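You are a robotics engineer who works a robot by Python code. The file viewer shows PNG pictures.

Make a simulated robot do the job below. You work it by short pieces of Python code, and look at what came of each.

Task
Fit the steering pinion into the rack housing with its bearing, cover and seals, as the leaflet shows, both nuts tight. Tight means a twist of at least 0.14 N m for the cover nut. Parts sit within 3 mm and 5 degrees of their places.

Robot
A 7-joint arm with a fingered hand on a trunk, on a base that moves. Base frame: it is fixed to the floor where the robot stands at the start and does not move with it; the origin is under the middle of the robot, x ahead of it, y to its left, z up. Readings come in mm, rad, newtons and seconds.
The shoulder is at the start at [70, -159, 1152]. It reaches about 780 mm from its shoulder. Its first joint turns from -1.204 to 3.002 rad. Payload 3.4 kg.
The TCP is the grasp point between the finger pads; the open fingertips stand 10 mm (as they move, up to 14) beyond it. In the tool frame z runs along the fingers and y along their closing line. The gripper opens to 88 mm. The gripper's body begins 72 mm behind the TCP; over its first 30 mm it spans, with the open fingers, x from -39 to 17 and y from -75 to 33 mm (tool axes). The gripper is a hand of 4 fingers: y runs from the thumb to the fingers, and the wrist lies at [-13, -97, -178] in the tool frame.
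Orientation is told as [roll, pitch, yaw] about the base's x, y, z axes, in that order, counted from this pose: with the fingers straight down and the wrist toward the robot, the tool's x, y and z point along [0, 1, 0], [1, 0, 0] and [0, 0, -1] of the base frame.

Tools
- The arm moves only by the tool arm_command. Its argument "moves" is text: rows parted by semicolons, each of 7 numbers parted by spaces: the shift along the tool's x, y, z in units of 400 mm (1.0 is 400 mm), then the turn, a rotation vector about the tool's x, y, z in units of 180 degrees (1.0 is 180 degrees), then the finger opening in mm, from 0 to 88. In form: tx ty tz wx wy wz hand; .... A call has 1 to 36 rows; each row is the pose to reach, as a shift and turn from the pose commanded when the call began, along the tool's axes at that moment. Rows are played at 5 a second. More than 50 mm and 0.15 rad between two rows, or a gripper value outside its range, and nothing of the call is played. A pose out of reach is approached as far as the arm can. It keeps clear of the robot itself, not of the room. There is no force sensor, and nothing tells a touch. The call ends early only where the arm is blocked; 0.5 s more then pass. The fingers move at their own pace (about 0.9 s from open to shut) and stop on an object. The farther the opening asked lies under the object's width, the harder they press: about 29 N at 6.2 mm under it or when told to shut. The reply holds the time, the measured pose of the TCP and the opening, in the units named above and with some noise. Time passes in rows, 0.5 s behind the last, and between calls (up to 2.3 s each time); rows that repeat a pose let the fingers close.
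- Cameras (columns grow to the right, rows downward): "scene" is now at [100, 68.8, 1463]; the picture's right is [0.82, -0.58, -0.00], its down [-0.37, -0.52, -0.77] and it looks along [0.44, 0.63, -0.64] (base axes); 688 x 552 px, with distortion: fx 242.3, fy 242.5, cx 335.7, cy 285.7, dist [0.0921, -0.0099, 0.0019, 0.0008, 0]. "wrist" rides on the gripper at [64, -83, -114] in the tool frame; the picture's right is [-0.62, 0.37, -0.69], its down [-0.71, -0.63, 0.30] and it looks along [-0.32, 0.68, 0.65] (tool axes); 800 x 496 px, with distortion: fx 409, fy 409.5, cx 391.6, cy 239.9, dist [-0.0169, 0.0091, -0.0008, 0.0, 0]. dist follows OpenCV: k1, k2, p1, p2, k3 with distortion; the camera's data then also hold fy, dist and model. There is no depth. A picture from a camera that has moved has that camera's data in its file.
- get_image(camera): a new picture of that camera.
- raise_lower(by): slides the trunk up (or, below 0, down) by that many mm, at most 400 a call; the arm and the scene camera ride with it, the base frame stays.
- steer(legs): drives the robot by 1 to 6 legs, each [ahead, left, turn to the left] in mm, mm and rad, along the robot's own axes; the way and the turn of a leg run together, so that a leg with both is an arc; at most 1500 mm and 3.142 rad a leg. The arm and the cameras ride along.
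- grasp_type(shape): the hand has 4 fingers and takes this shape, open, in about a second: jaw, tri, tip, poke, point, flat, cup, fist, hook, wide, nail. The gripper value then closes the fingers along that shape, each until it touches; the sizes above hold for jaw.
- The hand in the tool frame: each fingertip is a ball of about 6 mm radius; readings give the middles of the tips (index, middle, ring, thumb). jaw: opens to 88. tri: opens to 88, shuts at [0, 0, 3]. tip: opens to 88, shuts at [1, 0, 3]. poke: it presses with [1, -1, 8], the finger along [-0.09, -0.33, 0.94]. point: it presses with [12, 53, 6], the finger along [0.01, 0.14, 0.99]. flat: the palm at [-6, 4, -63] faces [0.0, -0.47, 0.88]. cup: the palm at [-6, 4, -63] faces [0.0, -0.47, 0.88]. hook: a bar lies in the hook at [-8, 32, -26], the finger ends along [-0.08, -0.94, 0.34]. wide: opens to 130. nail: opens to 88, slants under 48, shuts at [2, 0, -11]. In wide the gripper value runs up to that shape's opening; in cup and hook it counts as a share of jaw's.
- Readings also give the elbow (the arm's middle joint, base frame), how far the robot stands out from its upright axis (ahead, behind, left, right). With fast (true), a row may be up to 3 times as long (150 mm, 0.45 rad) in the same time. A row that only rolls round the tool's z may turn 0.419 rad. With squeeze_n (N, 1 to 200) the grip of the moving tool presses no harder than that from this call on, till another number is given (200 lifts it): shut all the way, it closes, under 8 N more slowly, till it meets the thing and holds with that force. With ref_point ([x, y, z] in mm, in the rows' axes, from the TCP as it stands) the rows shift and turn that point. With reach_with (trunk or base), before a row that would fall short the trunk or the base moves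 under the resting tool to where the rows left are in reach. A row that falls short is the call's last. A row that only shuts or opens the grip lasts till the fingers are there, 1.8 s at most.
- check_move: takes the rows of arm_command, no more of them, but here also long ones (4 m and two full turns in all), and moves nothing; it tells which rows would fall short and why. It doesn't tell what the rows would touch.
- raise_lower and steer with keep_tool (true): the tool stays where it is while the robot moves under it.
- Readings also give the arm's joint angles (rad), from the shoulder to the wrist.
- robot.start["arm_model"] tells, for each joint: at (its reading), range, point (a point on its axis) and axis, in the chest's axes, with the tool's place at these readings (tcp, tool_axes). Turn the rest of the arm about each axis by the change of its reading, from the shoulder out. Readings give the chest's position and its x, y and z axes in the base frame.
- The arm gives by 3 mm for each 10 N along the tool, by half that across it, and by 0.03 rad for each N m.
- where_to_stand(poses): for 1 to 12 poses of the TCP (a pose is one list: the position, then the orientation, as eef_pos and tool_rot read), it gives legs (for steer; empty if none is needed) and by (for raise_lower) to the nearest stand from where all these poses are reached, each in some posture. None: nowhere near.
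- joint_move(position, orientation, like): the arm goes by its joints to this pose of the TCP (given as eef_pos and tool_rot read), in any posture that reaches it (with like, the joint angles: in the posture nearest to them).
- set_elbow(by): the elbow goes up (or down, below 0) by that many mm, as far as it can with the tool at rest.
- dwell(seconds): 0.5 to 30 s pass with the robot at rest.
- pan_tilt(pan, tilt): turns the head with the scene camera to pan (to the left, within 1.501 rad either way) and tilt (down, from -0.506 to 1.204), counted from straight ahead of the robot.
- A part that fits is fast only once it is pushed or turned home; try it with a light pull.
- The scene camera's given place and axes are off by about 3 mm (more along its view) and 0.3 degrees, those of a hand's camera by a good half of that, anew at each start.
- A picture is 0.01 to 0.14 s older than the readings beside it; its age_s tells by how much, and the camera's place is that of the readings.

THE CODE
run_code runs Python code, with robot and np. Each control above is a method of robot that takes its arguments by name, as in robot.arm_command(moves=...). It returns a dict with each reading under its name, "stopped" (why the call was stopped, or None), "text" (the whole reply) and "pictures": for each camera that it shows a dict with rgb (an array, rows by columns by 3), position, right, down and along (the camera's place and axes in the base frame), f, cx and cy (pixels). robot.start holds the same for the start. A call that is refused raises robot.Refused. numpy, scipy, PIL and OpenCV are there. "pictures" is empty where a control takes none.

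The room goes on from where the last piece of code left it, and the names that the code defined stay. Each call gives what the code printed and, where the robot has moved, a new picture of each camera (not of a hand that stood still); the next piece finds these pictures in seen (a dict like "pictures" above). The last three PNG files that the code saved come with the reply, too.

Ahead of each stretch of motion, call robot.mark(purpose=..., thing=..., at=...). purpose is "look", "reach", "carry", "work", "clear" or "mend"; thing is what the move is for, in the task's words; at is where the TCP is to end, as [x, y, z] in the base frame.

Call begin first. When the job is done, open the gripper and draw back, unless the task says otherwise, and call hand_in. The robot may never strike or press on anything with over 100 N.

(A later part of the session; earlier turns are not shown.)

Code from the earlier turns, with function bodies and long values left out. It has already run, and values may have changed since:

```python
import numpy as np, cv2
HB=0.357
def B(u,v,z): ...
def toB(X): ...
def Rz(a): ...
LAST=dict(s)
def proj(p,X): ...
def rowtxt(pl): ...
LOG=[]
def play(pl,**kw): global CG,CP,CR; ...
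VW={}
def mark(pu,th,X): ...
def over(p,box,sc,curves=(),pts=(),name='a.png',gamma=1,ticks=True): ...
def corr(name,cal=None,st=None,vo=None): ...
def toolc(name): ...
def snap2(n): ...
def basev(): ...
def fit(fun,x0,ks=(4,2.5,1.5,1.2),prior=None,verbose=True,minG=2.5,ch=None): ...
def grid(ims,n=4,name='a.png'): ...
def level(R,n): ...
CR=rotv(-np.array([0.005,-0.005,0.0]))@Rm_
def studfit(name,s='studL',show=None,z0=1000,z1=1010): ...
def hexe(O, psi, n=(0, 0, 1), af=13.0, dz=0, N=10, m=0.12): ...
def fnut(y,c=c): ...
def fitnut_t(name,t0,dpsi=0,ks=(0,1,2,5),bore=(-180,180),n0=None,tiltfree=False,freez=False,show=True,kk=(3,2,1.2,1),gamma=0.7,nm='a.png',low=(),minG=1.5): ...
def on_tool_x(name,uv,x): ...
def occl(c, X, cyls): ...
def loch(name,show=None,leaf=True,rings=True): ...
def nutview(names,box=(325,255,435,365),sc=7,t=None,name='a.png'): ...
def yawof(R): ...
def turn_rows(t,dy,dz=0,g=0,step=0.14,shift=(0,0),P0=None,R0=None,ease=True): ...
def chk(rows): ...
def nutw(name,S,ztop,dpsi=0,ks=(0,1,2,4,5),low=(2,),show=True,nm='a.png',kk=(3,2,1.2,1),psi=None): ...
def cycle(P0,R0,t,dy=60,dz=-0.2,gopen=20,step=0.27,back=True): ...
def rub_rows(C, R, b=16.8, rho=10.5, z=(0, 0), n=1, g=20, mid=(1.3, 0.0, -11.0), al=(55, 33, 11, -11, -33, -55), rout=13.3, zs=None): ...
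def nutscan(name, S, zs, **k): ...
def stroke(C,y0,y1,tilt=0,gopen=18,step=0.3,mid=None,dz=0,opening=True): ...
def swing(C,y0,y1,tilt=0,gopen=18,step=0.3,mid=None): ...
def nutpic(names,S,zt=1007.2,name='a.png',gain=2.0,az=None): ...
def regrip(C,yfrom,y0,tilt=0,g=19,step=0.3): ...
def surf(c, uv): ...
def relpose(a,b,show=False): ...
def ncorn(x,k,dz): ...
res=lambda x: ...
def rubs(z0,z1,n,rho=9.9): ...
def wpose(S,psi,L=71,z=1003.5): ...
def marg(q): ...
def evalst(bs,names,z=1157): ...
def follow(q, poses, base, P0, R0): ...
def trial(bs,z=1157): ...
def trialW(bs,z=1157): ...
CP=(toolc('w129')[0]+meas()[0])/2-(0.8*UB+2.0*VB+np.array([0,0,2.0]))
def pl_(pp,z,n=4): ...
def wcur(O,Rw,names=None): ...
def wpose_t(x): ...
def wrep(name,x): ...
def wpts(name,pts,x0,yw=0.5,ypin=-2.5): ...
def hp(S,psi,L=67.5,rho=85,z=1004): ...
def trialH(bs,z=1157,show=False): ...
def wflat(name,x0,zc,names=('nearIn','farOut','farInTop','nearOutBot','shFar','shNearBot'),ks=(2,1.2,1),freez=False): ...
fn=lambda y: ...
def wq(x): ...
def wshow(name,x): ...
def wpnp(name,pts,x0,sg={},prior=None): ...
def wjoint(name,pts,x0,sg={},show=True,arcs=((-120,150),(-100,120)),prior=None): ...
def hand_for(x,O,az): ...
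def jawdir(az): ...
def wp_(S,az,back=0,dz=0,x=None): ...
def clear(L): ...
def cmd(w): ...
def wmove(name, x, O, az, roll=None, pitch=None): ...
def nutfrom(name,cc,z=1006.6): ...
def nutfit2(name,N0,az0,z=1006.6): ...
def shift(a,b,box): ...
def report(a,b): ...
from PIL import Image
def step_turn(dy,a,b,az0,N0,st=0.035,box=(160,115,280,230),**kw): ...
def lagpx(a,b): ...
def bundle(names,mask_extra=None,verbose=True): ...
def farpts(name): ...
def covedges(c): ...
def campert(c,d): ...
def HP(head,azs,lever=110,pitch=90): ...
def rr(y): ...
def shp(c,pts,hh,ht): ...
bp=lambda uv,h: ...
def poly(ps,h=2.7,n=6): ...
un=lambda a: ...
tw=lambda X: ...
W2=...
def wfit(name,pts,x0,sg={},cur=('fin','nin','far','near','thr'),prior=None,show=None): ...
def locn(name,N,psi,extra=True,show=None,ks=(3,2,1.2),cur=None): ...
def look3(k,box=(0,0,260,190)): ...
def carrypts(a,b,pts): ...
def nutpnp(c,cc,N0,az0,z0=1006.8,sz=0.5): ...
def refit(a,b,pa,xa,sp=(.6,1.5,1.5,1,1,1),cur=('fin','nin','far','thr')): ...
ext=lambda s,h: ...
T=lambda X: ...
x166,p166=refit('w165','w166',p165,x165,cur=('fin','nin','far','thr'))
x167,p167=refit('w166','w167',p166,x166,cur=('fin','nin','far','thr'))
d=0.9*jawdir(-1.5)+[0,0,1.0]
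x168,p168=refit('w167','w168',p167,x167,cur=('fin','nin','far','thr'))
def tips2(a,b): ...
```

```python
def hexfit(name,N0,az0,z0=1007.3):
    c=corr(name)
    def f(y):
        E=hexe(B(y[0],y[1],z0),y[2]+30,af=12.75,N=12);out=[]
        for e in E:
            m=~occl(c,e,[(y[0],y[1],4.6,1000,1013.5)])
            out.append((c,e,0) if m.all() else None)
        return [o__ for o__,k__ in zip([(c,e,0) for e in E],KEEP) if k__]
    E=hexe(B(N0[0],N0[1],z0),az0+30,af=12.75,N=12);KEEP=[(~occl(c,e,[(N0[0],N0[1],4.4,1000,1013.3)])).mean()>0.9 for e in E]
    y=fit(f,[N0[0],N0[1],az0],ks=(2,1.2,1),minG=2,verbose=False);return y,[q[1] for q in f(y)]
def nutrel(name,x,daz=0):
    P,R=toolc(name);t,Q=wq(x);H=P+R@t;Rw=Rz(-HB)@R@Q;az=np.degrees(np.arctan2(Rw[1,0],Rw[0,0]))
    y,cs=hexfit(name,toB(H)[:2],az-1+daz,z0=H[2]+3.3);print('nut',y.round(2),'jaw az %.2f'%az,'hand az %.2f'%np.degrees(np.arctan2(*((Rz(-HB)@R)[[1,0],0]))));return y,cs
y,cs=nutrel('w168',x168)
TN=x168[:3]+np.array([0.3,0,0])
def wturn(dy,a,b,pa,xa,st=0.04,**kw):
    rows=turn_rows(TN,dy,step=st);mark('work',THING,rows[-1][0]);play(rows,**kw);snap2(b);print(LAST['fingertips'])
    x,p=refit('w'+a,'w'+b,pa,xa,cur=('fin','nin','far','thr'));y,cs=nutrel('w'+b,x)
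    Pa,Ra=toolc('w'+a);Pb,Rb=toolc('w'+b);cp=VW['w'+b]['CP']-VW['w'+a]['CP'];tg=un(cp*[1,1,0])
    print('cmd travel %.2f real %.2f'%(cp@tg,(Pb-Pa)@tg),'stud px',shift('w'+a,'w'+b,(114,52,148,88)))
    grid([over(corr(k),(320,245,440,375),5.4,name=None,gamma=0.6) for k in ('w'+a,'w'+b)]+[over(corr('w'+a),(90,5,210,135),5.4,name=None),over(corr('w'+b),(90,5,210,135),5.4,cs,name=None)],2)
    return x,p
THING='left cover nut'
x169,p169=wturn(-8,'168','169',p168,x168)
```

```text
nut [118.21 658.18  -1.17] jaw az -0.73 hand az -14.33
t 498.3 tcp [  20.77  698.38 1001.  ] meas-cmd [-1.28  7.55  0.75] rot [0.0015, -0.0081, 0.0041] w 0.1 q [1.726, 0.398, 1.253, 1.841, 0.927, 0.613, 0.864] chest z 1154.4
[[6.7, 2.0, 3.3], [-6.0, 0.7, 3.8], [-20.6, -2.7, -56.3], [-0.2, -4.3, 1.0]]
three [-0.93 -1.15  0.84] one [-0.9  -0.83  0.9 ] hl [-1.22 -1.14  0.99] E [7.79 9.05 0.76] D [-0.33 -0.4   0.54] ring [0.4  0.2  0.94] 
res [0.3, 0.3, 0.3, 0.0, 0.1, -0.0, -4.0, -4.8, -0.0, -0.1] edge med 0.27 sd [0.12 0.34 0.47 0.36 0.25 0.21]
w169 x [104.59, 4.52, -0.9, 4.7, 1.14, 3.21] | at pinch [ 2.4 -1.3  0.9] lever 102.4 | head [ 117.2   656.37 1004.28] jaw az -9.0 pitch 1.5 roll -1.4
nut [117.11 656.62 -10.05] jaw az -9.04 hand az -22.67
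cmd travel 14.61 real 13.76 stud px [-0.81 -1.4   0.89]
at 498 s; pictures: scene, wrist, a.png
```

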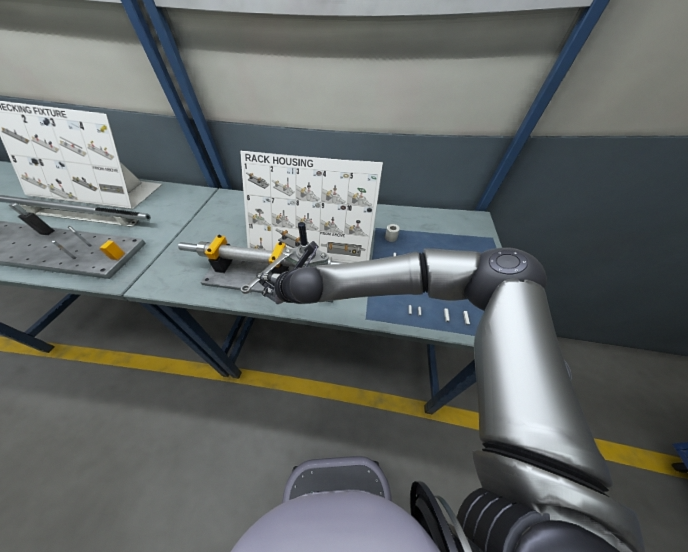

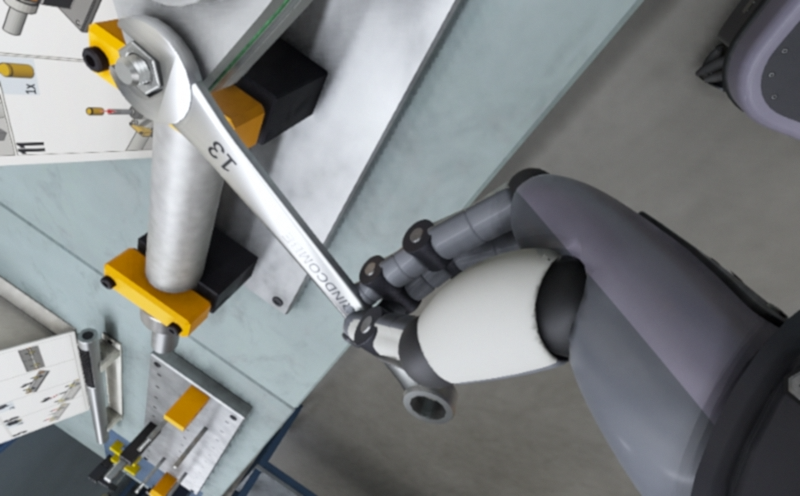

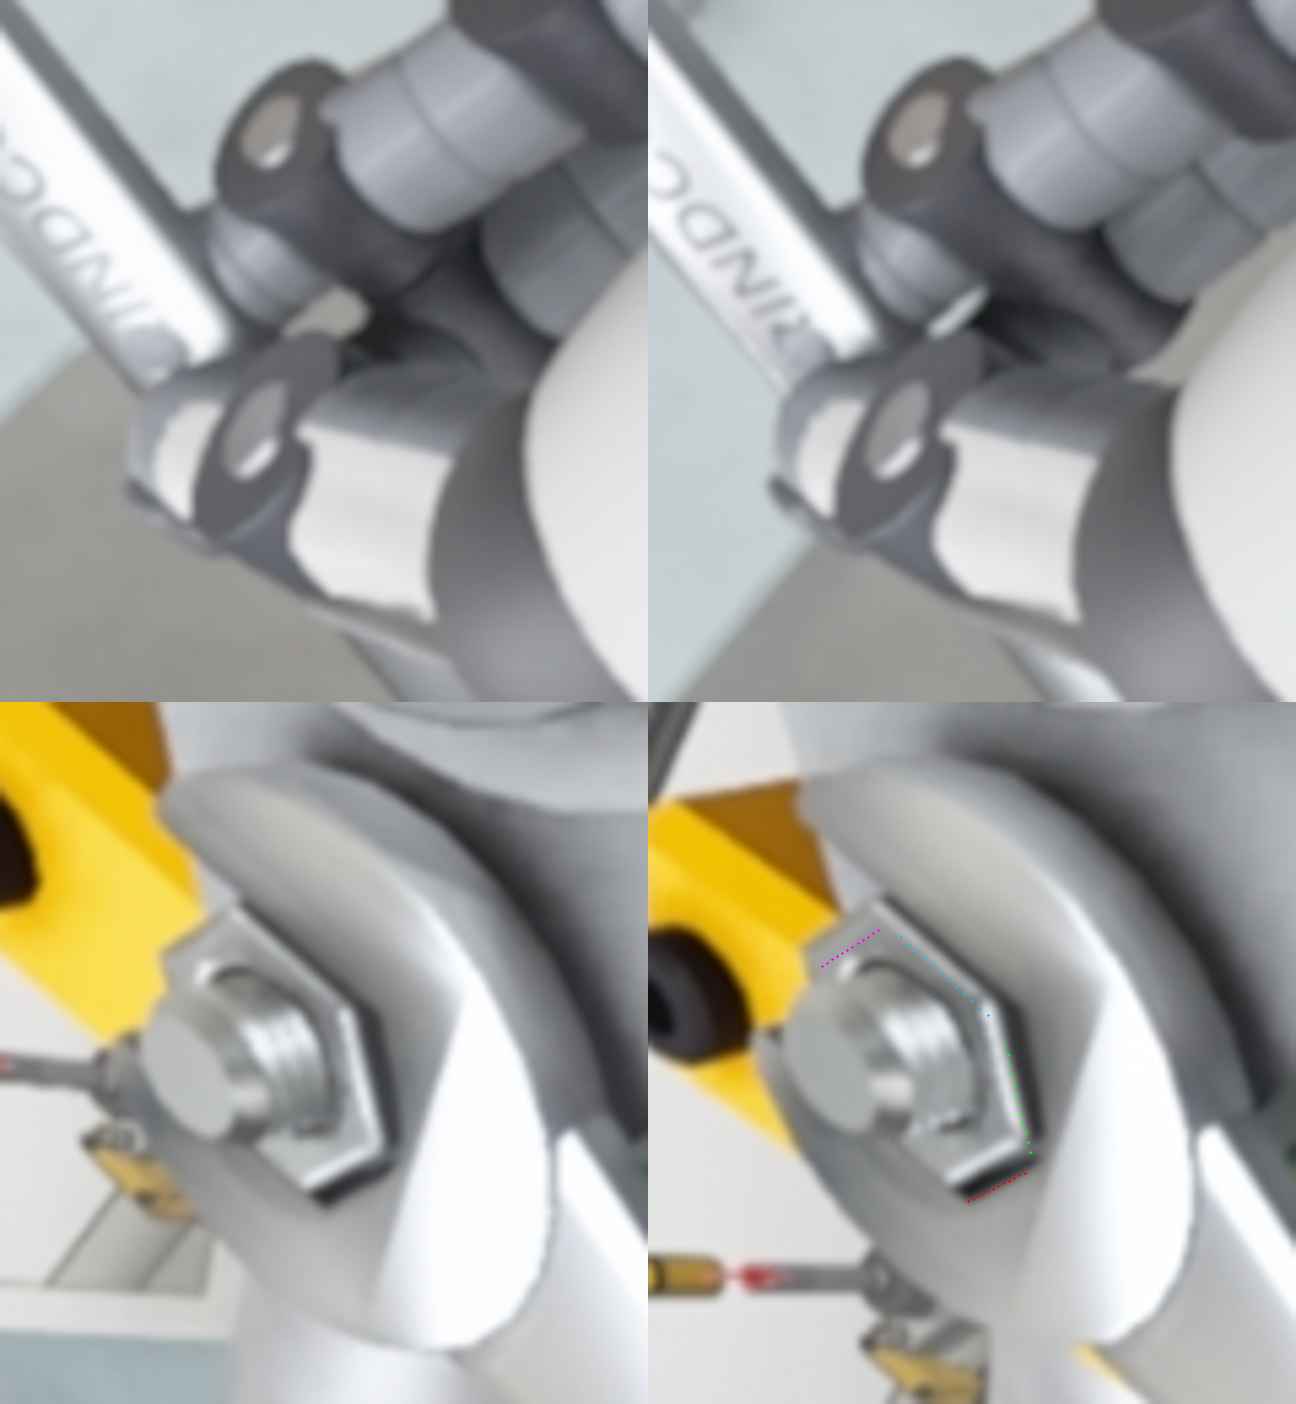

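```python
def wstep(dy,a,b,pa,xa,st=0.04,**kw):
    rows=turn_rows(TN,dy,step=st);mark('work',THING,rows[-1][0]);r=play(rows,**kw);snap2(b);print(LAST['fingertips'])
    pb={k:v for k,v in carrypts('w'+a,'w'+b,pa).items() if k not in('E','D') or np.linalg.norm(v-pa[k])<4}
    x=wfit('w'+b,pb,xa,sg=dict(ring=1.0,hl=1,E=1.5,D=1.5),cur=('fin','nin','far','thr'),prior=lambda x:(x-xa)/np.array((.6,1.5,2.5,1,1.5,1)))
    c=corr('w'+b);P,R=toolc('w'+b);t,Q=wq(x);p={n:proj(c,P+R@(t+Q@W2[n]))[0] for n in ('three','one','hl','E','D','ring')}
    return x,p,r
XS={'168':x168,'169':x169};PS={'168':p168,'169':p169}
def series(k,n,dy,ref,lim=1.3):
    for i in range(n):
        a,b=str(k),str(k+1);XS[b],PS[b],r=wstep(dy,a,b,PS[a],XS[a]);k+=1
        dx=XS[b]-XS[ref];print('   change since',ref,dx.round(2),'stud px',shift('w'+a,'w'+b,(114,52,148,88)))
        if r.get('stopped') or abs(dx[2])>lim or abs(dx[4])>lim or abs(dx[1])>3: break
    grid([over(corr('w'+k_),(320,245,440,375),5.4,name=None,gamma=0.6) for k_ in (ref,b)]+[over(corr('w'+k_),(90,5,210,135),5.4,name=None) for k_ in (ref,b)],2)
    return k
k=series(169,3,-6,'168')
```

```text
t 499.7 tcp [  25.71  706.78 1000.2 ] meas-cmd [-1.16  6.11 -0.05] rot [0.0041, -0.0087, 0.006] w 0.1 q [1.696, 0.342, 1.288, 1.817, 0.84, 0.724, 1.005] chest z 1154.4
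[[6.7, 2.0, 3.3], [-7.2, 1.0, 2.5], [-20.6, -2.7, -56.3], [-0.2, -4.3, 1.0]]
three [1.14 0.24 0.92] one [1.1  0.26 0.93] hl [1.02 0.83 0.99] E [2.11 0.81 0.85] D [ 1.12 -0.14  0.83] ring [1.72 0.71 0.94] 
res [0.0, 0.1, 0.1, 0.1, -0.2, -0.2, -0.2, -0.2, 0.1, 0.1, -0.1, -0.6] edge med 0.28 sd [0.1  0.33 0.45 0.37 0.26 0.24]
w170 x [104.29, 4.35, -1.33, 3.9, 1.12, 3.02] | at pinch [ 2.4 -1.1  0.5] lever 102.1 | head [ 118.86  655.41 1006.32] jaw az -15.0 pitch 1.7 roll -0.7
   change since 168 [-0.04 -0.41 -0.85 -1.23 -0.06 -0.2 ] stud px [1.89 1.14 0.83]
t 501.1 tcp [  31.69  716.5  1001.2 ] meas-cmd [-1.02  6.56  0.95] rot [0.0057, -0.0074, 0.0057] w 0.1 q [1.677, 0.272, 1.312, 1.772, 0.791, 0.827, 1.117] chest z 1154.4
[[6.7, 2.0, 3.3], [-7.2, 2.2, 3.2], [-20.6, -2.7, -56.3], [-0.2, -4.3, 1.0]]
three [ 1.49 -0.91  0.86] one [ 1.32 -0.82  0.86] hl [ 1.11 -0.62  1.  ] E [ 0.16 -0.21  0.94] D [ 0.64 -0.31  0.74] ring [-2.84  0.25  0.91] 
res [-0.1, 0.1, -0.1, 0.0, 0.3, 0.2, -0.0, -0.1, 0.2, -0.4] edge med 0.32 sd [0.11 0.35 0.48 0.39 0.27 0.23]
w171 x [104.25, 5.31, -1.42, 2.43, 1.6, 3.31] | at pinch [ 2.4 -0.7  1.3] lever 102.1 | head [ 117.35  655.51 1005.13] jaw az -21.3 pitch 1.5 roll 0.6
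   change since 168 [-0.08  0.55 -0.94 -2.7   0.43  0.09] stud px [ 2.61 -1.25  0.69]
t 502.3 tcp [  37.51  725.54 1000.3 ] meas-cmd [-1.96  6.98  0.05] rot [0.0015, -0.0084, 0.0044] w 0.1 q [1.665, 0.201, 1.325, 1.717, 0.764, 0.922, 1.208] chest z 1154.5
[[6.7, 2.0, 3.3], [-7.2, 1.9, 3.0], [-20.6, -2.7, -56.3], [-0.2, -4.3, 1.0]]
three [-2.06  2.4   0.95] one [-1.66  1.92  0.94] hl [-3.04  2.37  1.  ] E [-0.51  1.34  0.99] D [0.6  0.6  0.82] ring [1.95 1.93 0.6 ] 
res [0.1, -0.2, -0.0, 0.1, 0.1, 0.1, -0.0, -0.2, -0.2, -0.2] edge med 0.25 sd [0.11 0.36 0.5  0.34 0.5  0.4 ]
w172 x [104.21, 4.21, -0.55, 3.02, 1.35, 2.33] | at pinch [2.4 0.  1.7] lever 101.9 | head [ 117.26  656.82 1005.98] jaw az -26.9 pitch 2.4 roll 0.1
   change since 168 [-0.12 -0.55 -0.07 -2.11  0.18 -0.9 ] stud px [-3.57  2.34  0.71]
at 502 s; pictures: scene, wrist, a.png
```

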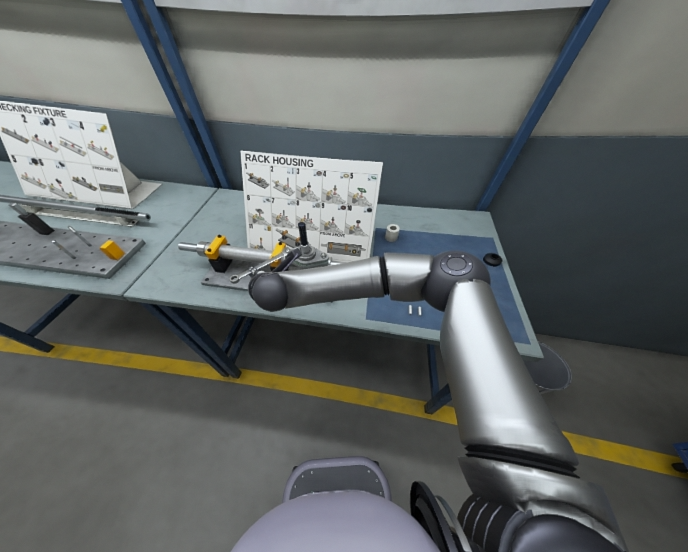

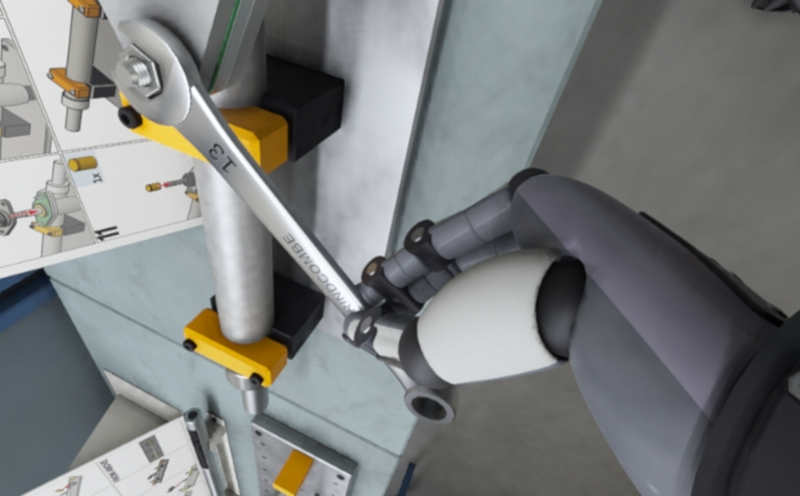

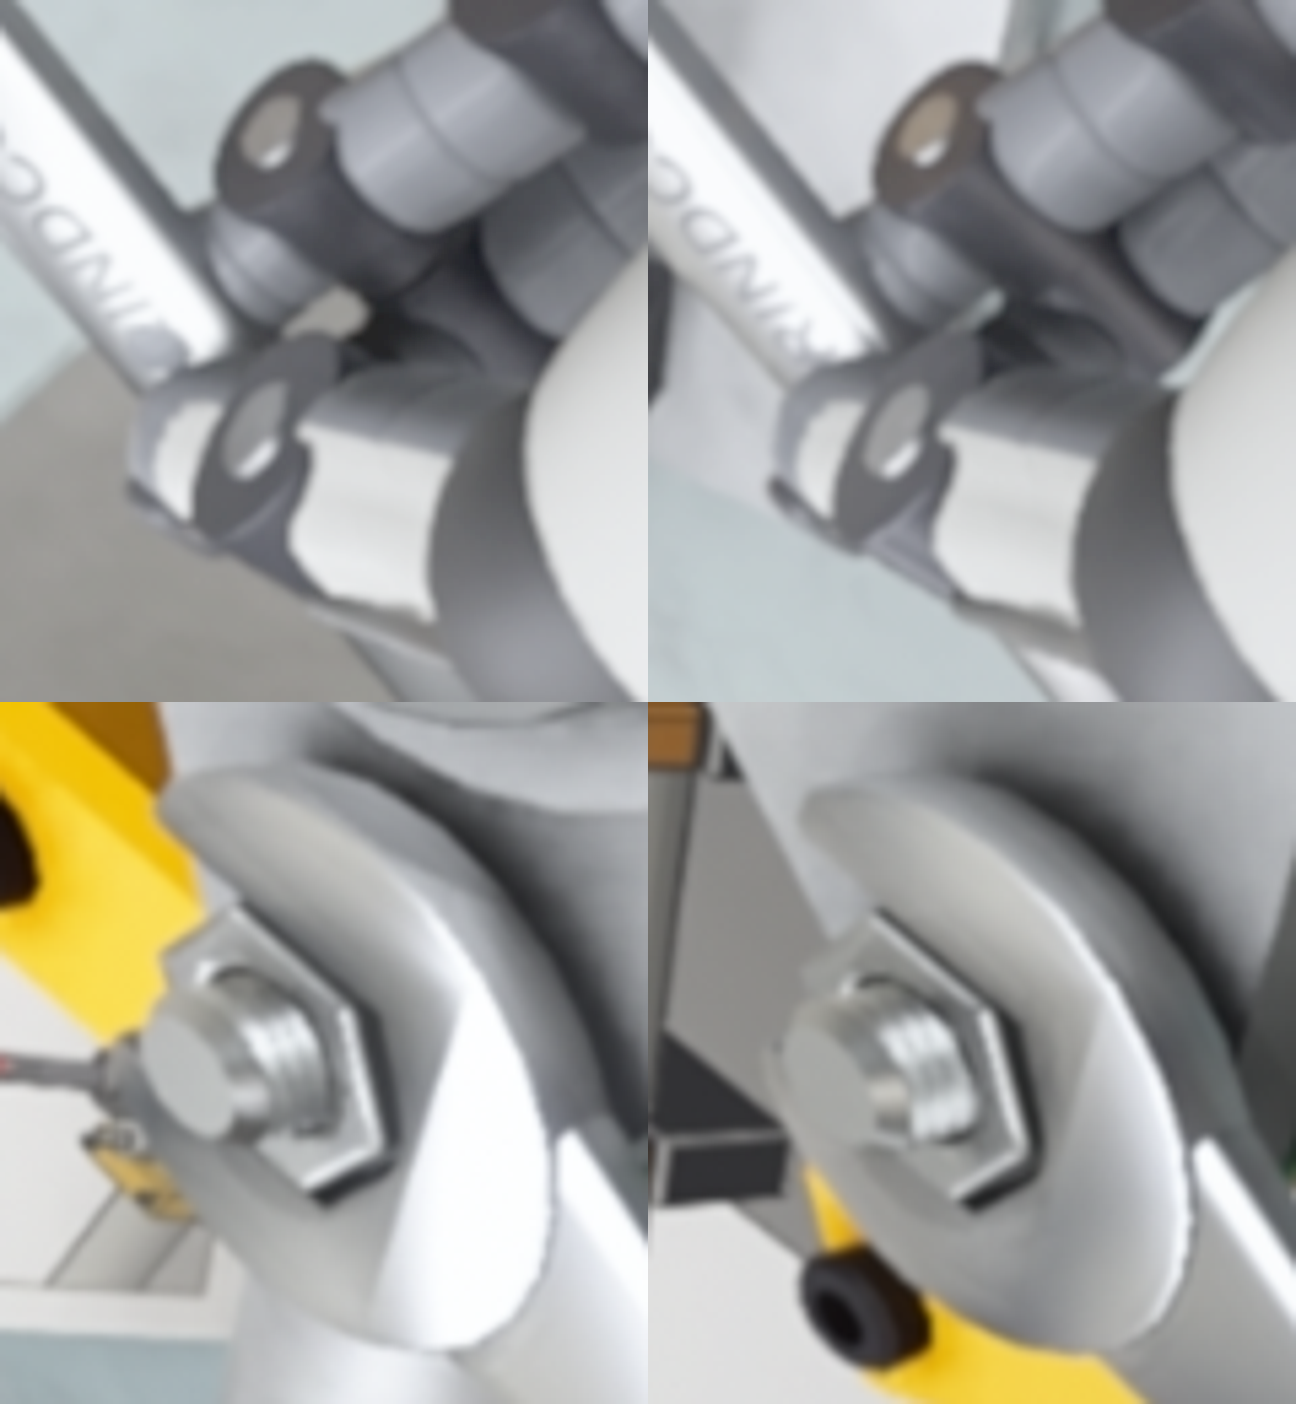

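```python
rows=turn_rows(TN,-36,step=0.1);pb=rows[-1][0]-22*jawdir(-63)
print(robot.check_move(moves=rowtxt(rows+[(pb,rows[-1][1],0)]))['text'])
q=np.array(LAST['joint angles']);P0,R0=CP,CR
for P,R,g in rows[1::2]+[(pb,rows[-1][1],0)]:
    q,out=follow(q,[(P,R)],basev(),P0,R0);P0,R0=P,R;print(toB(P).round(0),out,q.round(2))
k=series(172,3,-6,'168',lim=1.6)
```

```text
every row is in reach
fingertips at the last pose, as now bent (base frame): [[326.0, 815.0, 999.0], [319.0, 827.0, 998.0], [262.0, 806.0, 1005.0], [322.0, 821.0, 1005.0]]
[  49.  729. 1000.] ['0.53(j2)'] [1.65 0.13 1.34 1.64 0.76 1.03 1.3 ]
[  65.  740. 1000.] ['0.39(j2)'] [ 1.63 -0.01  1.35  1.47  0.77  1.15  1.39]
[  82.  748. 1000.] ['0.25(j2)'] [ 1.61 -0.15  1.36  1.25  0.79  1.24  1.44]
[  95.  752. 1000.] ['0.13(j2)'] [ 1.58 -0.27  1.38  1.04  0.79  1.29  1.45]
[  85.  771. 1000.] ['0.05(j2)'] [ 1.54 -0.35  1.43  0.94  0.75  1.31  1.41]
t 503.4 tcp [  46.96  733.97 1000.7 ] meas-cmd [-0.15  7.55  0.45] rot [0.0033, -0.0049, 0.008] w 0.1 q [1.655, 0.124, 1.337, 1.639, 0.759, 1.004, 1.281] chest z 1154.5
[[6.7, 2.0, 3.3], [-7.2, 1.9, 3.0], [-20.6, -2.7, -56.3], [-0.2, -4.3, 1.0]]
three [ 0.85 -0.58  0.97] one [ 0.83 -0.37  0.92] hl [ 1.19 -0.55  0.99] E [ 0.77 -0.01  0.96] D [ 0.64 -0.12  0.98] ring [0.43 0.5  0.9 ] 
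res [0.1, -0.0, 0.1, -0.2, -0.0, -0.1, -0.0, -0.1, -0.0, 0.0, -0.1, -0.1] edge med 0.21 sd [0.1  0.31 0.43 0.32 0.25 0.19]
w173 x [104.14, 4.39, -1.02, 2.89, 1.48, 2.44] | at pinch [ 2.4 -0.   1.5] lever 101.9 | head [ 117.27  657.47 1004.04] jaw az -33.1 pitch 2.1 roll 0.2
   change since 168 [-0.19 -0.37 -0.55 -2.24  0.31 -0.78] stud px [ 0.65 -1.33  0.95]
t 504.5 tcp [  55.45  740.72 1001.1 ] meas-cmd [-0.07  7.28  0.85] rot [0.0064, -0.0088, 0.0059] w 0.1 q [1.644, 0.044, 1.342, 1.55, 0.754, 1.08, 1.347] chest z 1154.5
[[6.7, 2.0, 3.3], [-7.5, 0.8, 1.9], [-20.6, -2.7, -56.3], [-0.9, -4.9, 1.1]]
three [0.88 0.37 0.99] one [0.9  0.33 0.97] hl [0.9  0.55 1.  ] E [1.21 0.35 0.91] D [1.1  0.26 0.99] ring [0.98 0.62 0.92] 
res [0.1, -0.0, 0.0, -0.0, 0.0, 0.0, -0.2, -0.1, -0.1, -0.0, 0.0, -0.0] edge med 0.22 sd [0.1  0.31 0.43 0.31 0.25 0.19]
w174 x [103.9, 4.83, -0.67, 2.7, 1.19, 2.67] | at pinch [2.4 0.  1.3] lever 101.6 | head [ 118.72  656.9  1004.53] jaw az -39.0 pitch 2.0 roll 0.2
   change since 168 [-0.43  0.07 -0.2  -2.43  0.01 -0.55] stud px [1.28 0.45 0.96]
t 505.7 tcp [  63.04  748.46 1000.8 ] meas-cmd [-1.59  8.92  0.55] rot [0.0039, -0.0078, 0.0055] w 0.1 q [1.634, -0.035, 1.349, 1.442, 0.764, 1.143, 1.391] chest z 1153.5
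[[5.9, 0.9, 2.9], [-6.5, 0.9, 1.8], [-20.6, -2.7, -56.3], [-0.3, -6.0, 1.8]]
three [-0.54 -1.02  1.  ] one [-0.52 -0.96  0.99] hl [-0.43 -1.56  0.99] E [ 1.12 -0.14  0.79] D [-0.23 -0.21  0.91] ring [-0.46  0.26  0.97] 
res [0.1, 0.1, 0.1, 0.1, 0.1, 0.1, -0.5, -0.1, -0.0, -0.0, 0.1, -0.1] edge med 0.21 sd [0.1  0.31 0.43 0.32 0.25 0.2 ]
w175 x [104.17, 4.63, -1.15, 3.09, 1.32, 2.68] | at pinch [ 2.4 -0.2  1.1] lever 101.9 | head [ 117.63  657.89 1004.18] jaw az -45.0 pitch 1.7 roll -0.1
   change since 168 [-0.16 -0.13 -0.67 -2.04  0.15 -0.55] stud px [-1.2  -1.82  0.95]
at 506 s; pictures: scene, wrist, a.png
```

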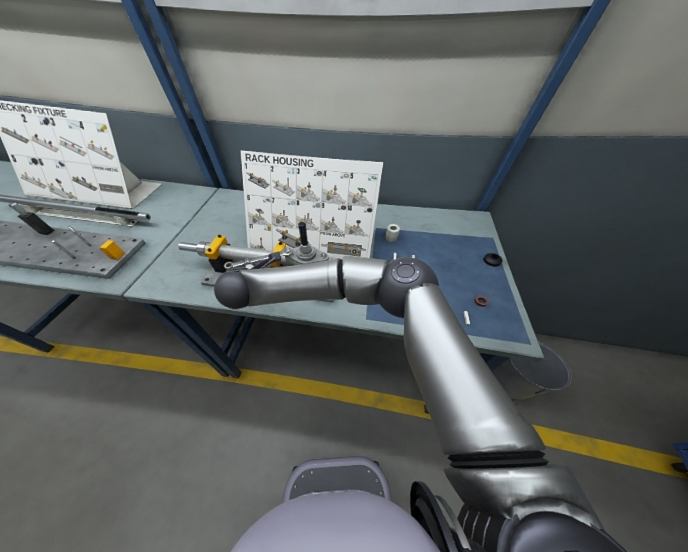

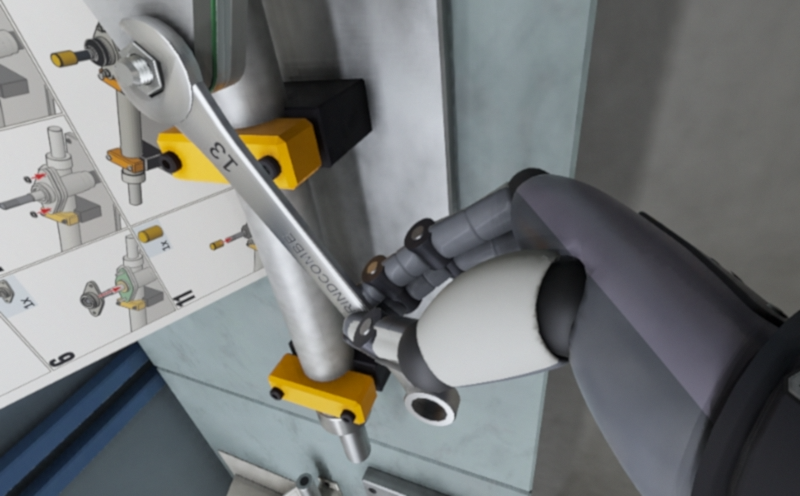

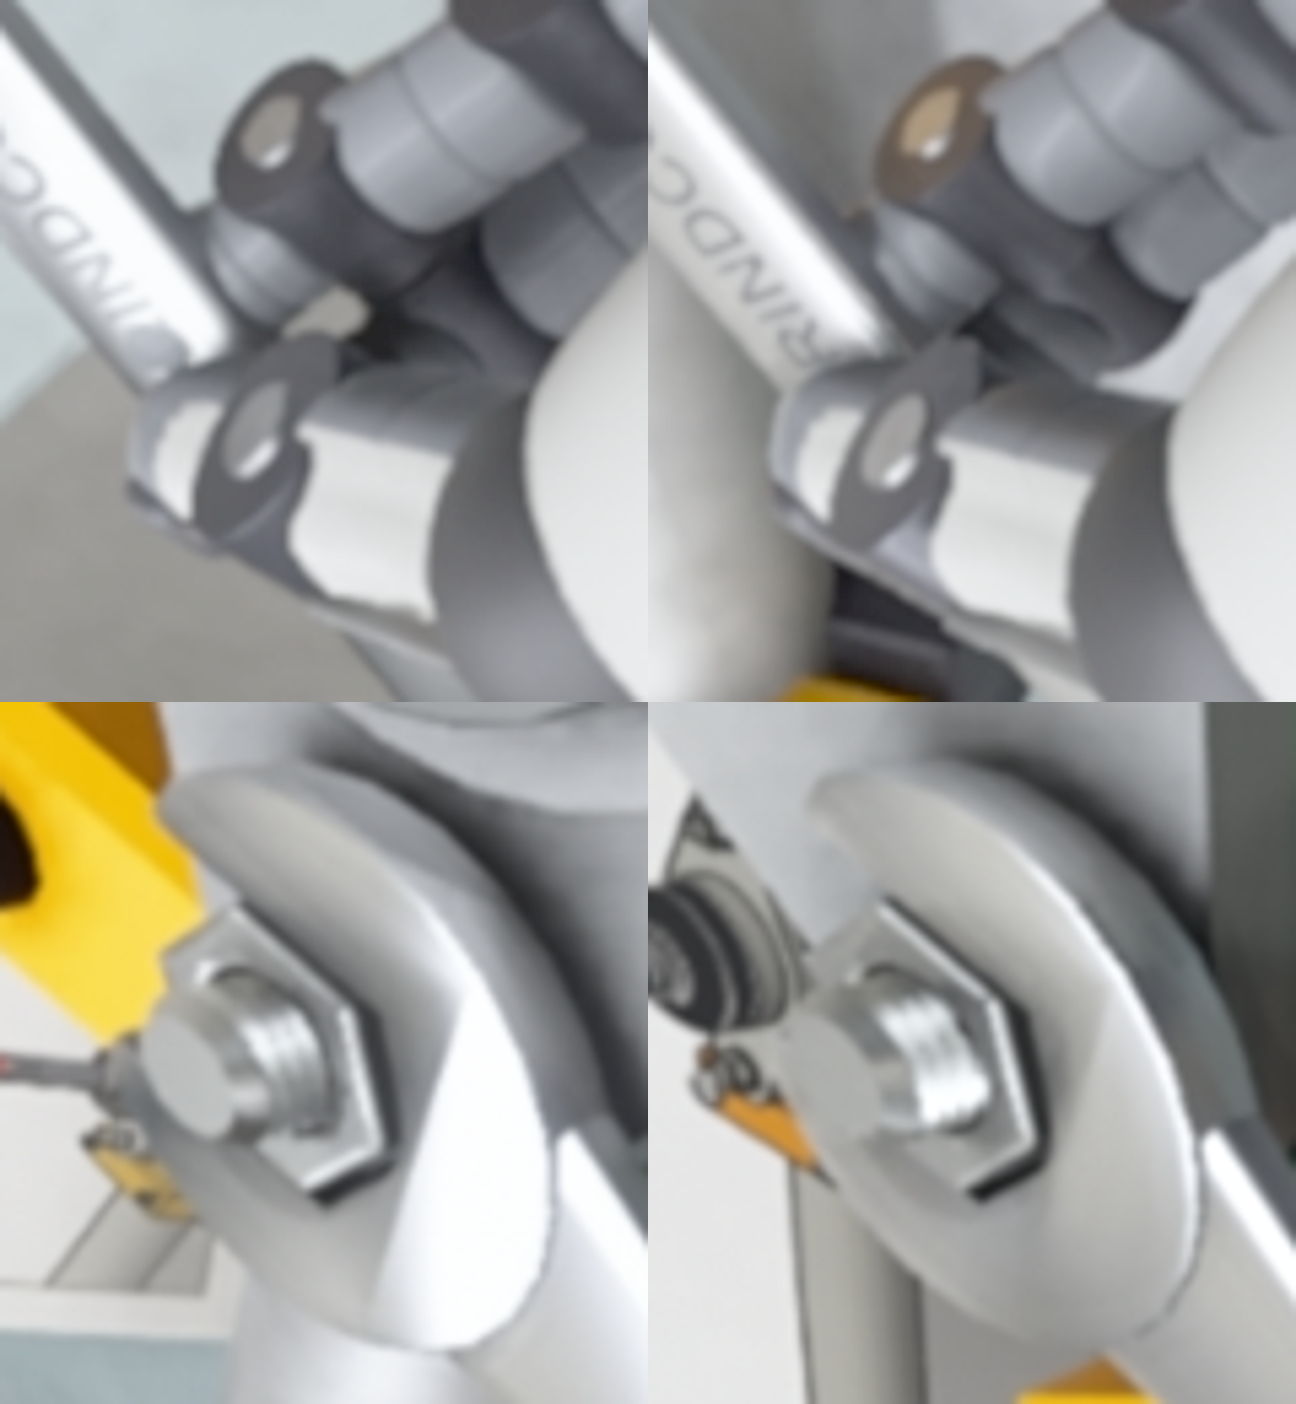

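```python
ims=[]
for k in (120,121,122,123,124,125,126,127,128,144,163,165):
    n='w%d'%k
    if n not in VW: continue
    c=corr(n);uv=proj(c,B(119.1,657,1006) if k!=144 else B(118.4,561.3,1006))[0].astype(int);x0,y0=max(uv[0]-45,0),max(uv[1]-45,0)
    im=over(c,(x0,y0,x0+90,y0+90),4.2,name=None,gamma=1.2).copy();cv2.putText(im,'%s t%.0f'%(n,VW[n]['rd']['t']),(5,20),0,0.7,(255,0,0),2);ims.append(im)
grid(ims,4)
for i in range(116,128): print(i,LOG[i][2]['t'],toB(LOG[i][0]).round(1))
```

```text
116 349.8 [ 120.9  651.4 1013. ]
117 350.7 [ 121.2  651.4 1006.5]
118 352.4 [ 119.7  650.5 1002.2]
119 358.4 [102.8 663.  999.7]
120 366.2 [102.8 663.  999.3]
121 374.1 [102.8 663.  998.9]
122 381.8 [102.8 663.  998.4]
123 390.1 [102.8 663.  998.3]
124 397.9 [102.8 663.  998. ]
125 400.7 [125.5 652.  997.9]
126 403.9 [119.4 648.7 997.9]
127 409.3 [354.7 156.9 915. ]
at 506 s; pictures: a.png
```

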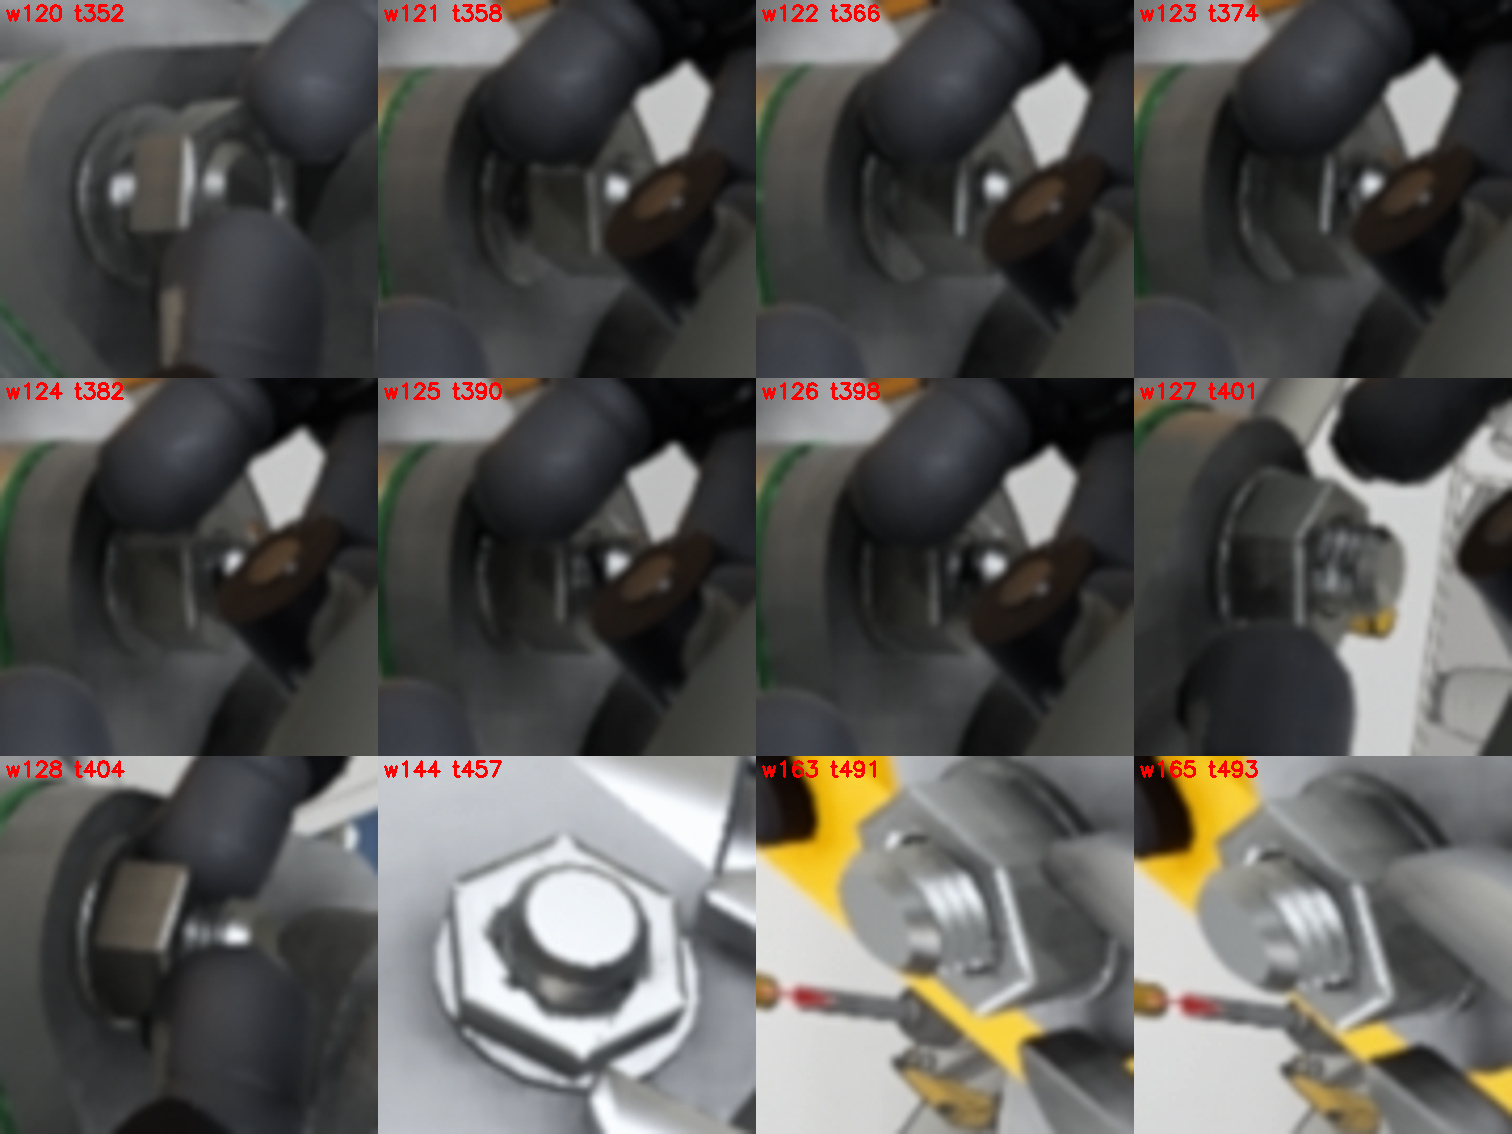

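```python
k=series(175,2,-7,'168',lim=1.7)
```

```text
t 507.2 tcp [  75.79  754.91 1000.8 ] meas-cmd [-0.18  9.49  0.55] rot [0.0043, -0.0038, 0.0055] w 0.1 q [1.62, -0.129, 1.356, 1.295, 0.785, 1.203, 1.424] chest z 1153.5
[[6.4, 1.7, 3.6], [-6.2, 0.8, 3.2], [-20.6, -2.7, -56.3], [-0.3, -6.0, 1.8]]
three [0.53 0.15 1.  ] one [0.49 0.2  1.  ] hl [1.06 0.07 0.99] E [0.92 0.99 0.93] D [0.99 0.15 0.75] ring [-0.91  0.74  0.95] 
res [0.0, 0.0, 0.1, 0.1, -0.0, -0.1, -0.2, -0.1, -0.0, -0.2] edge med 0.15 sd [0.1  0.33 0.45 0.33 0.25 0.2 ]
w176 x [104.0, 4.26, -1.99, 3.25, 1.87, 2.54] | at pinch [ 2.4 -0.3  1.2] lever 101.8 | head [ 117.96  657.59 1003.81] jaw az -52.4 pitch 1.8 roll -0.1
   change since 168 [-0.33 -0.5  -1.51 -1.88  0.7  -0.69] stud px [ 0.74 -0.69  0.91]
t 508.7 tcp [  88.05  758.88 1001.  ] meas-cmd [0.09 9.01 0.75] rot [0.0038, -0.0056, 0.0027] w 0.1 q [1.602, -0.237, 1.36, 1.114, 0.803, 1.253, 1.447] chest z 1153.5
[[6.4, 1.7, 3.6], [-6.2, 0.8, 3.2], [-20.6, -2.7, -56.3], [-0.3, -6.0, 1.8]]
three [-0.63  0.4   0.96] one [-0.66  0.26  0.99] hl [-1.09  0.22  0.99] E [-0.3  -0.09  0.99] D [ 0.1  -0.24  0.95] ring [ 0.26 -0.84  0.96] 
res [0.0, -0.1, 0.1, -0.0, 0.0, 0.3, -0.1, -0.1, -0.1, -0.1, 0.0, 0.0] edge med 0.14 sd [0.1  0.31 0.43 0.31 0.25 0.19]
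w177 x [104.11, 4.59, -1.04, 3.0, 1.46, 2.57] | at pinch [ 2.4 -0.   1.4] lever 101.8 | head [ 117.92  657.56 1003.7 ] jaw az -59.2 pitch 1.8 roll 0.0
   change since 168 [-0.22 -0.17 -0.57 -2.13  0.29 -0.65] stud px [-0.43  0.65  0.49]
at 509 s; pictures: scene, wrist, a.png
```

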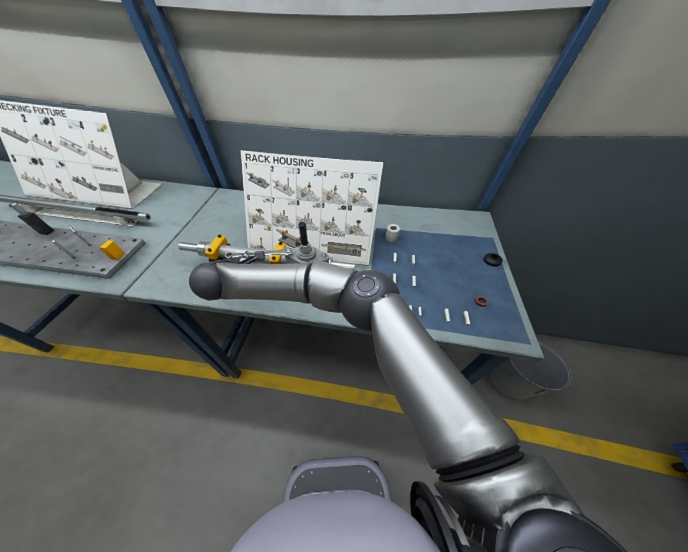

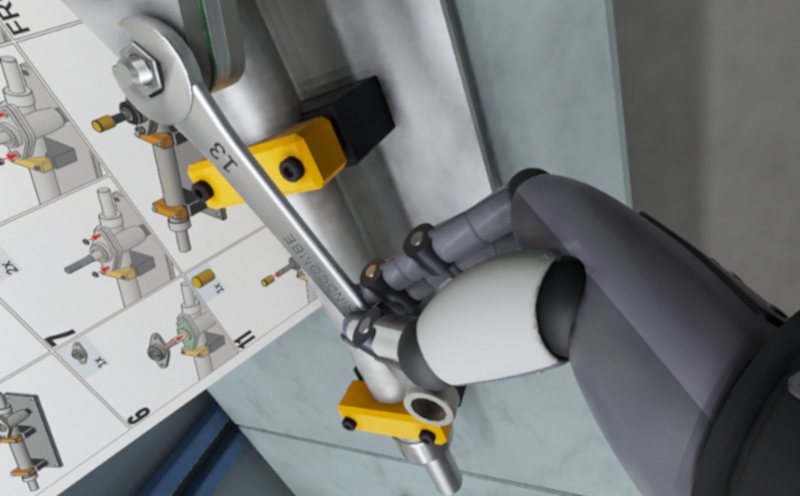

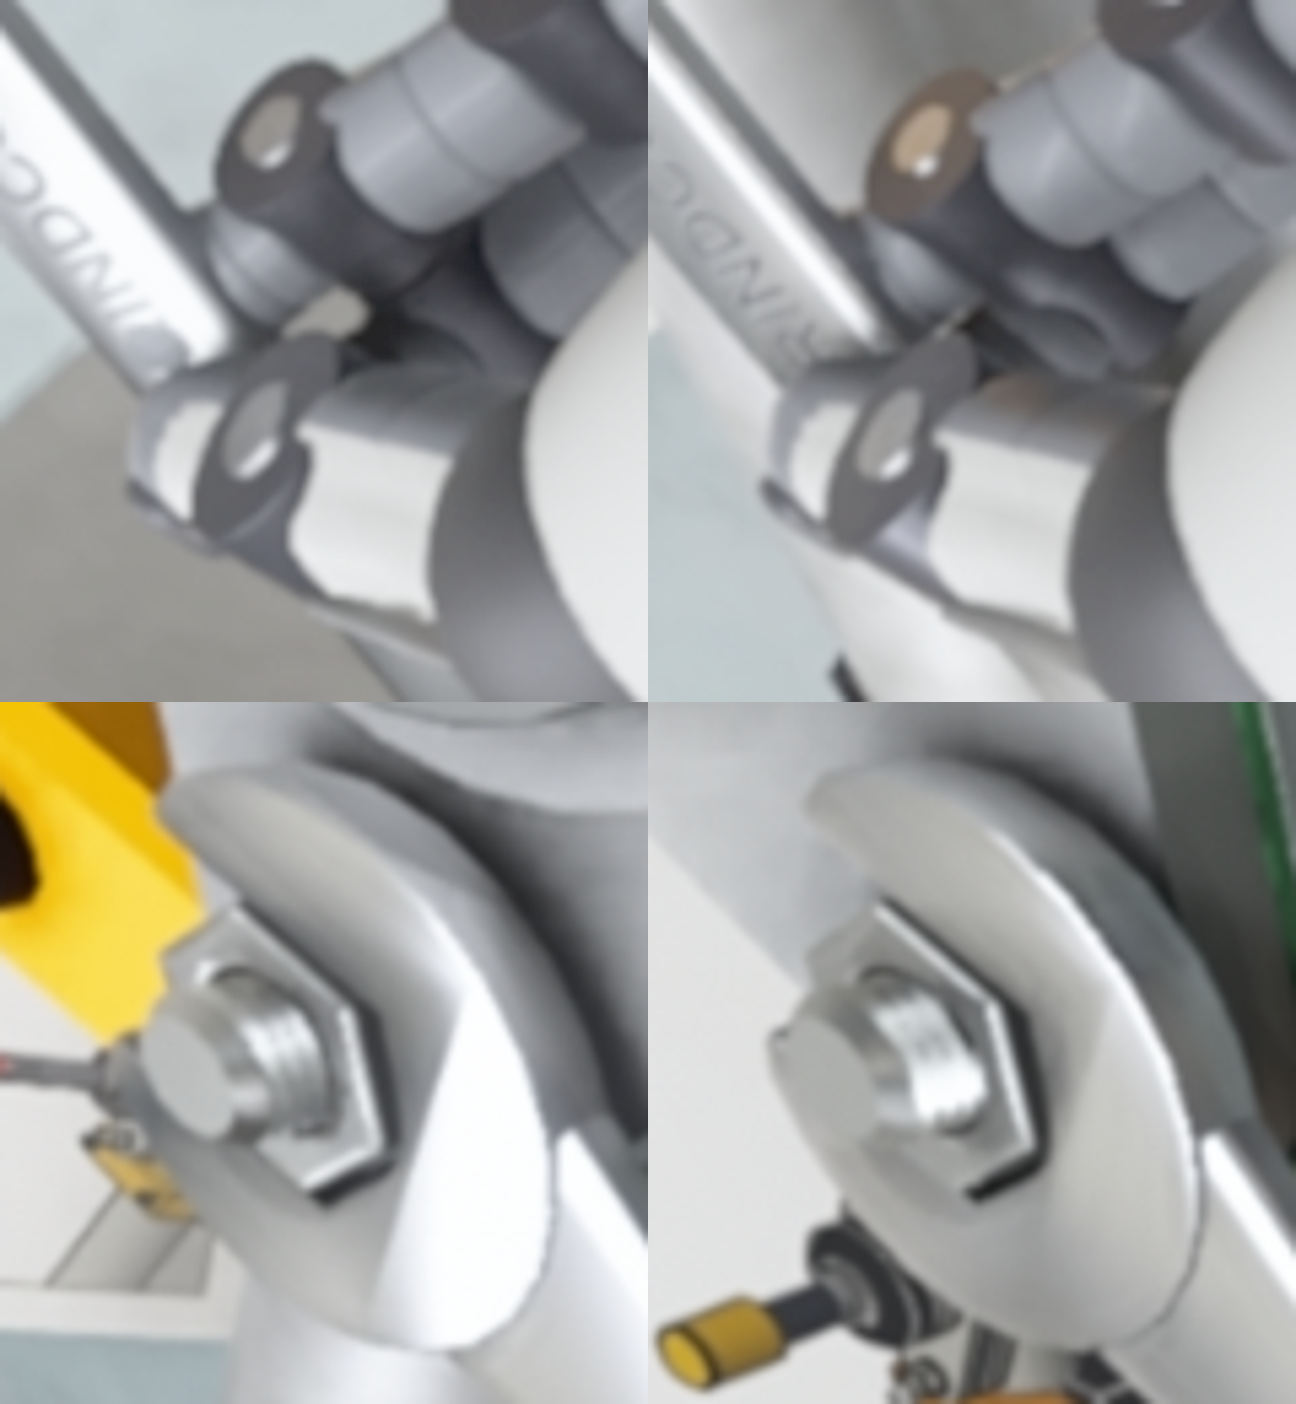

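```python
def restroke(name,x,daz,back=18.5,unload=1.6,dz=0.6):
    P,R=toolc(name);t,Q=wq(x);Rw=Rz(-HB)@R@Q;az=np.degrees(np.arctan2(Rw[1,0],Rw[0,0]))-1
    rows=turn_rows(x[:3],unload,step=0.1,ease=False);P1,R1,_=rows[-1];C=P1+R1@x[:3]
    jd=jawdir(az+unload)
    rows+=[(P1-jd*s+[0,0,dz*s/back],R1,0) for s in (3,9,15,back)];P2=rows[-1][0];tt=R1.T@(C+[0,0,dz]-P2)
    rows+=turn_rows(tt,daz-unload,step=0.13,P0=P2,R0=R1);return rows
rows=restroke('w177',XS['177'],62.5)
print(robot.check_move(moves=rowtxt(rows))['text'],len(rows))
mark('work','left cover nut',rows[-1][0])
play(rows);snap2('178');print(LAST['fingertips'])
def wtrack(a,b,sp=(.6,2.5,2.5,1.5,1.5,1.5),cur=('fin','nin','far','thr')):
    pa,xa=PS[a],XS[a]
    pb={k:v for k,v in carrypts('w'+a,'w'+b,pa).items() if k not in('E','D') or np.linalg.norm(v-pa[k])<5}
    x=wfit('w'+b,pb,xa,sg=dict(ring=1.0,hl=1,E=1.5,D=1.5),cur=cur,prior=lambda x:(x-xa)/np.array(sp))
    c=corr('w'+b);P,R=toolc('w'+b);t,Q=wq(x);XS[b]=x;PS[b]={n:proj(c,P+R@(t+Q@W2[n]))[0] for n in ('three','one','hl','E','D','ring')}
    T=lambda X:P+(np.atleast_2d(X)@Q.T+t)@R.T
    over(c,(50,0,210,130),8.5,[T(np.array([[a_,s*6.6,2.7] for a_ in np.arange(-4,25,0.7)])) for s in (1,-1)])
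wtrack('177','178')
```

```text
every row is in reach
fingertips at the last pose, as now bent (base frame): [[280.0, 697.0, 999.0], [267.0, 694.0, 998.0], [263.0, 634.0, 1005.0], [273.0, 695.0, 1006.0]] 15
t 512.2 tcp [  -4.2   674.07 1000.6 ] meas-cmd [-1.08  5.01 -0.25] rot [0.0046, -0.0082, 0.004] w 0.1 q [1.831, 0.49, 1.112, 1.913, 1.169, 0.375, 0.531] chest z 1157.9
[[6.4, 1.7, 3.6], [-7.8, -0.5, 3.8], [-20.6, -2.7, -56.3], [0.7, -5.1, 2.0]]
three [-0.14  1.48  0.61] one [-1.48  2.4   0.43] hl [-2.46  2.25  0.98] E [6.9  8.77 0.64] D [-1.04 -1.37  0.64] ring [ 4.39 -0.97  0.83] 
res [0.1, 0.0, -0.1, -0.0] edge med 0.25 sd [0.3  0.89 1.2  0.59 0.57 0.45]
w178 x [103.97, 4.96, 0.74, 1.49, -0.01, 2.57] | at pinch [2.4 0.4 0.7] lever 101.7 | head [  99.65  656.01 1004.56] jaw az 4.5 pitch 2.3 roll 1.8
at 512 s; pictures: scene, wrist, a.png
```

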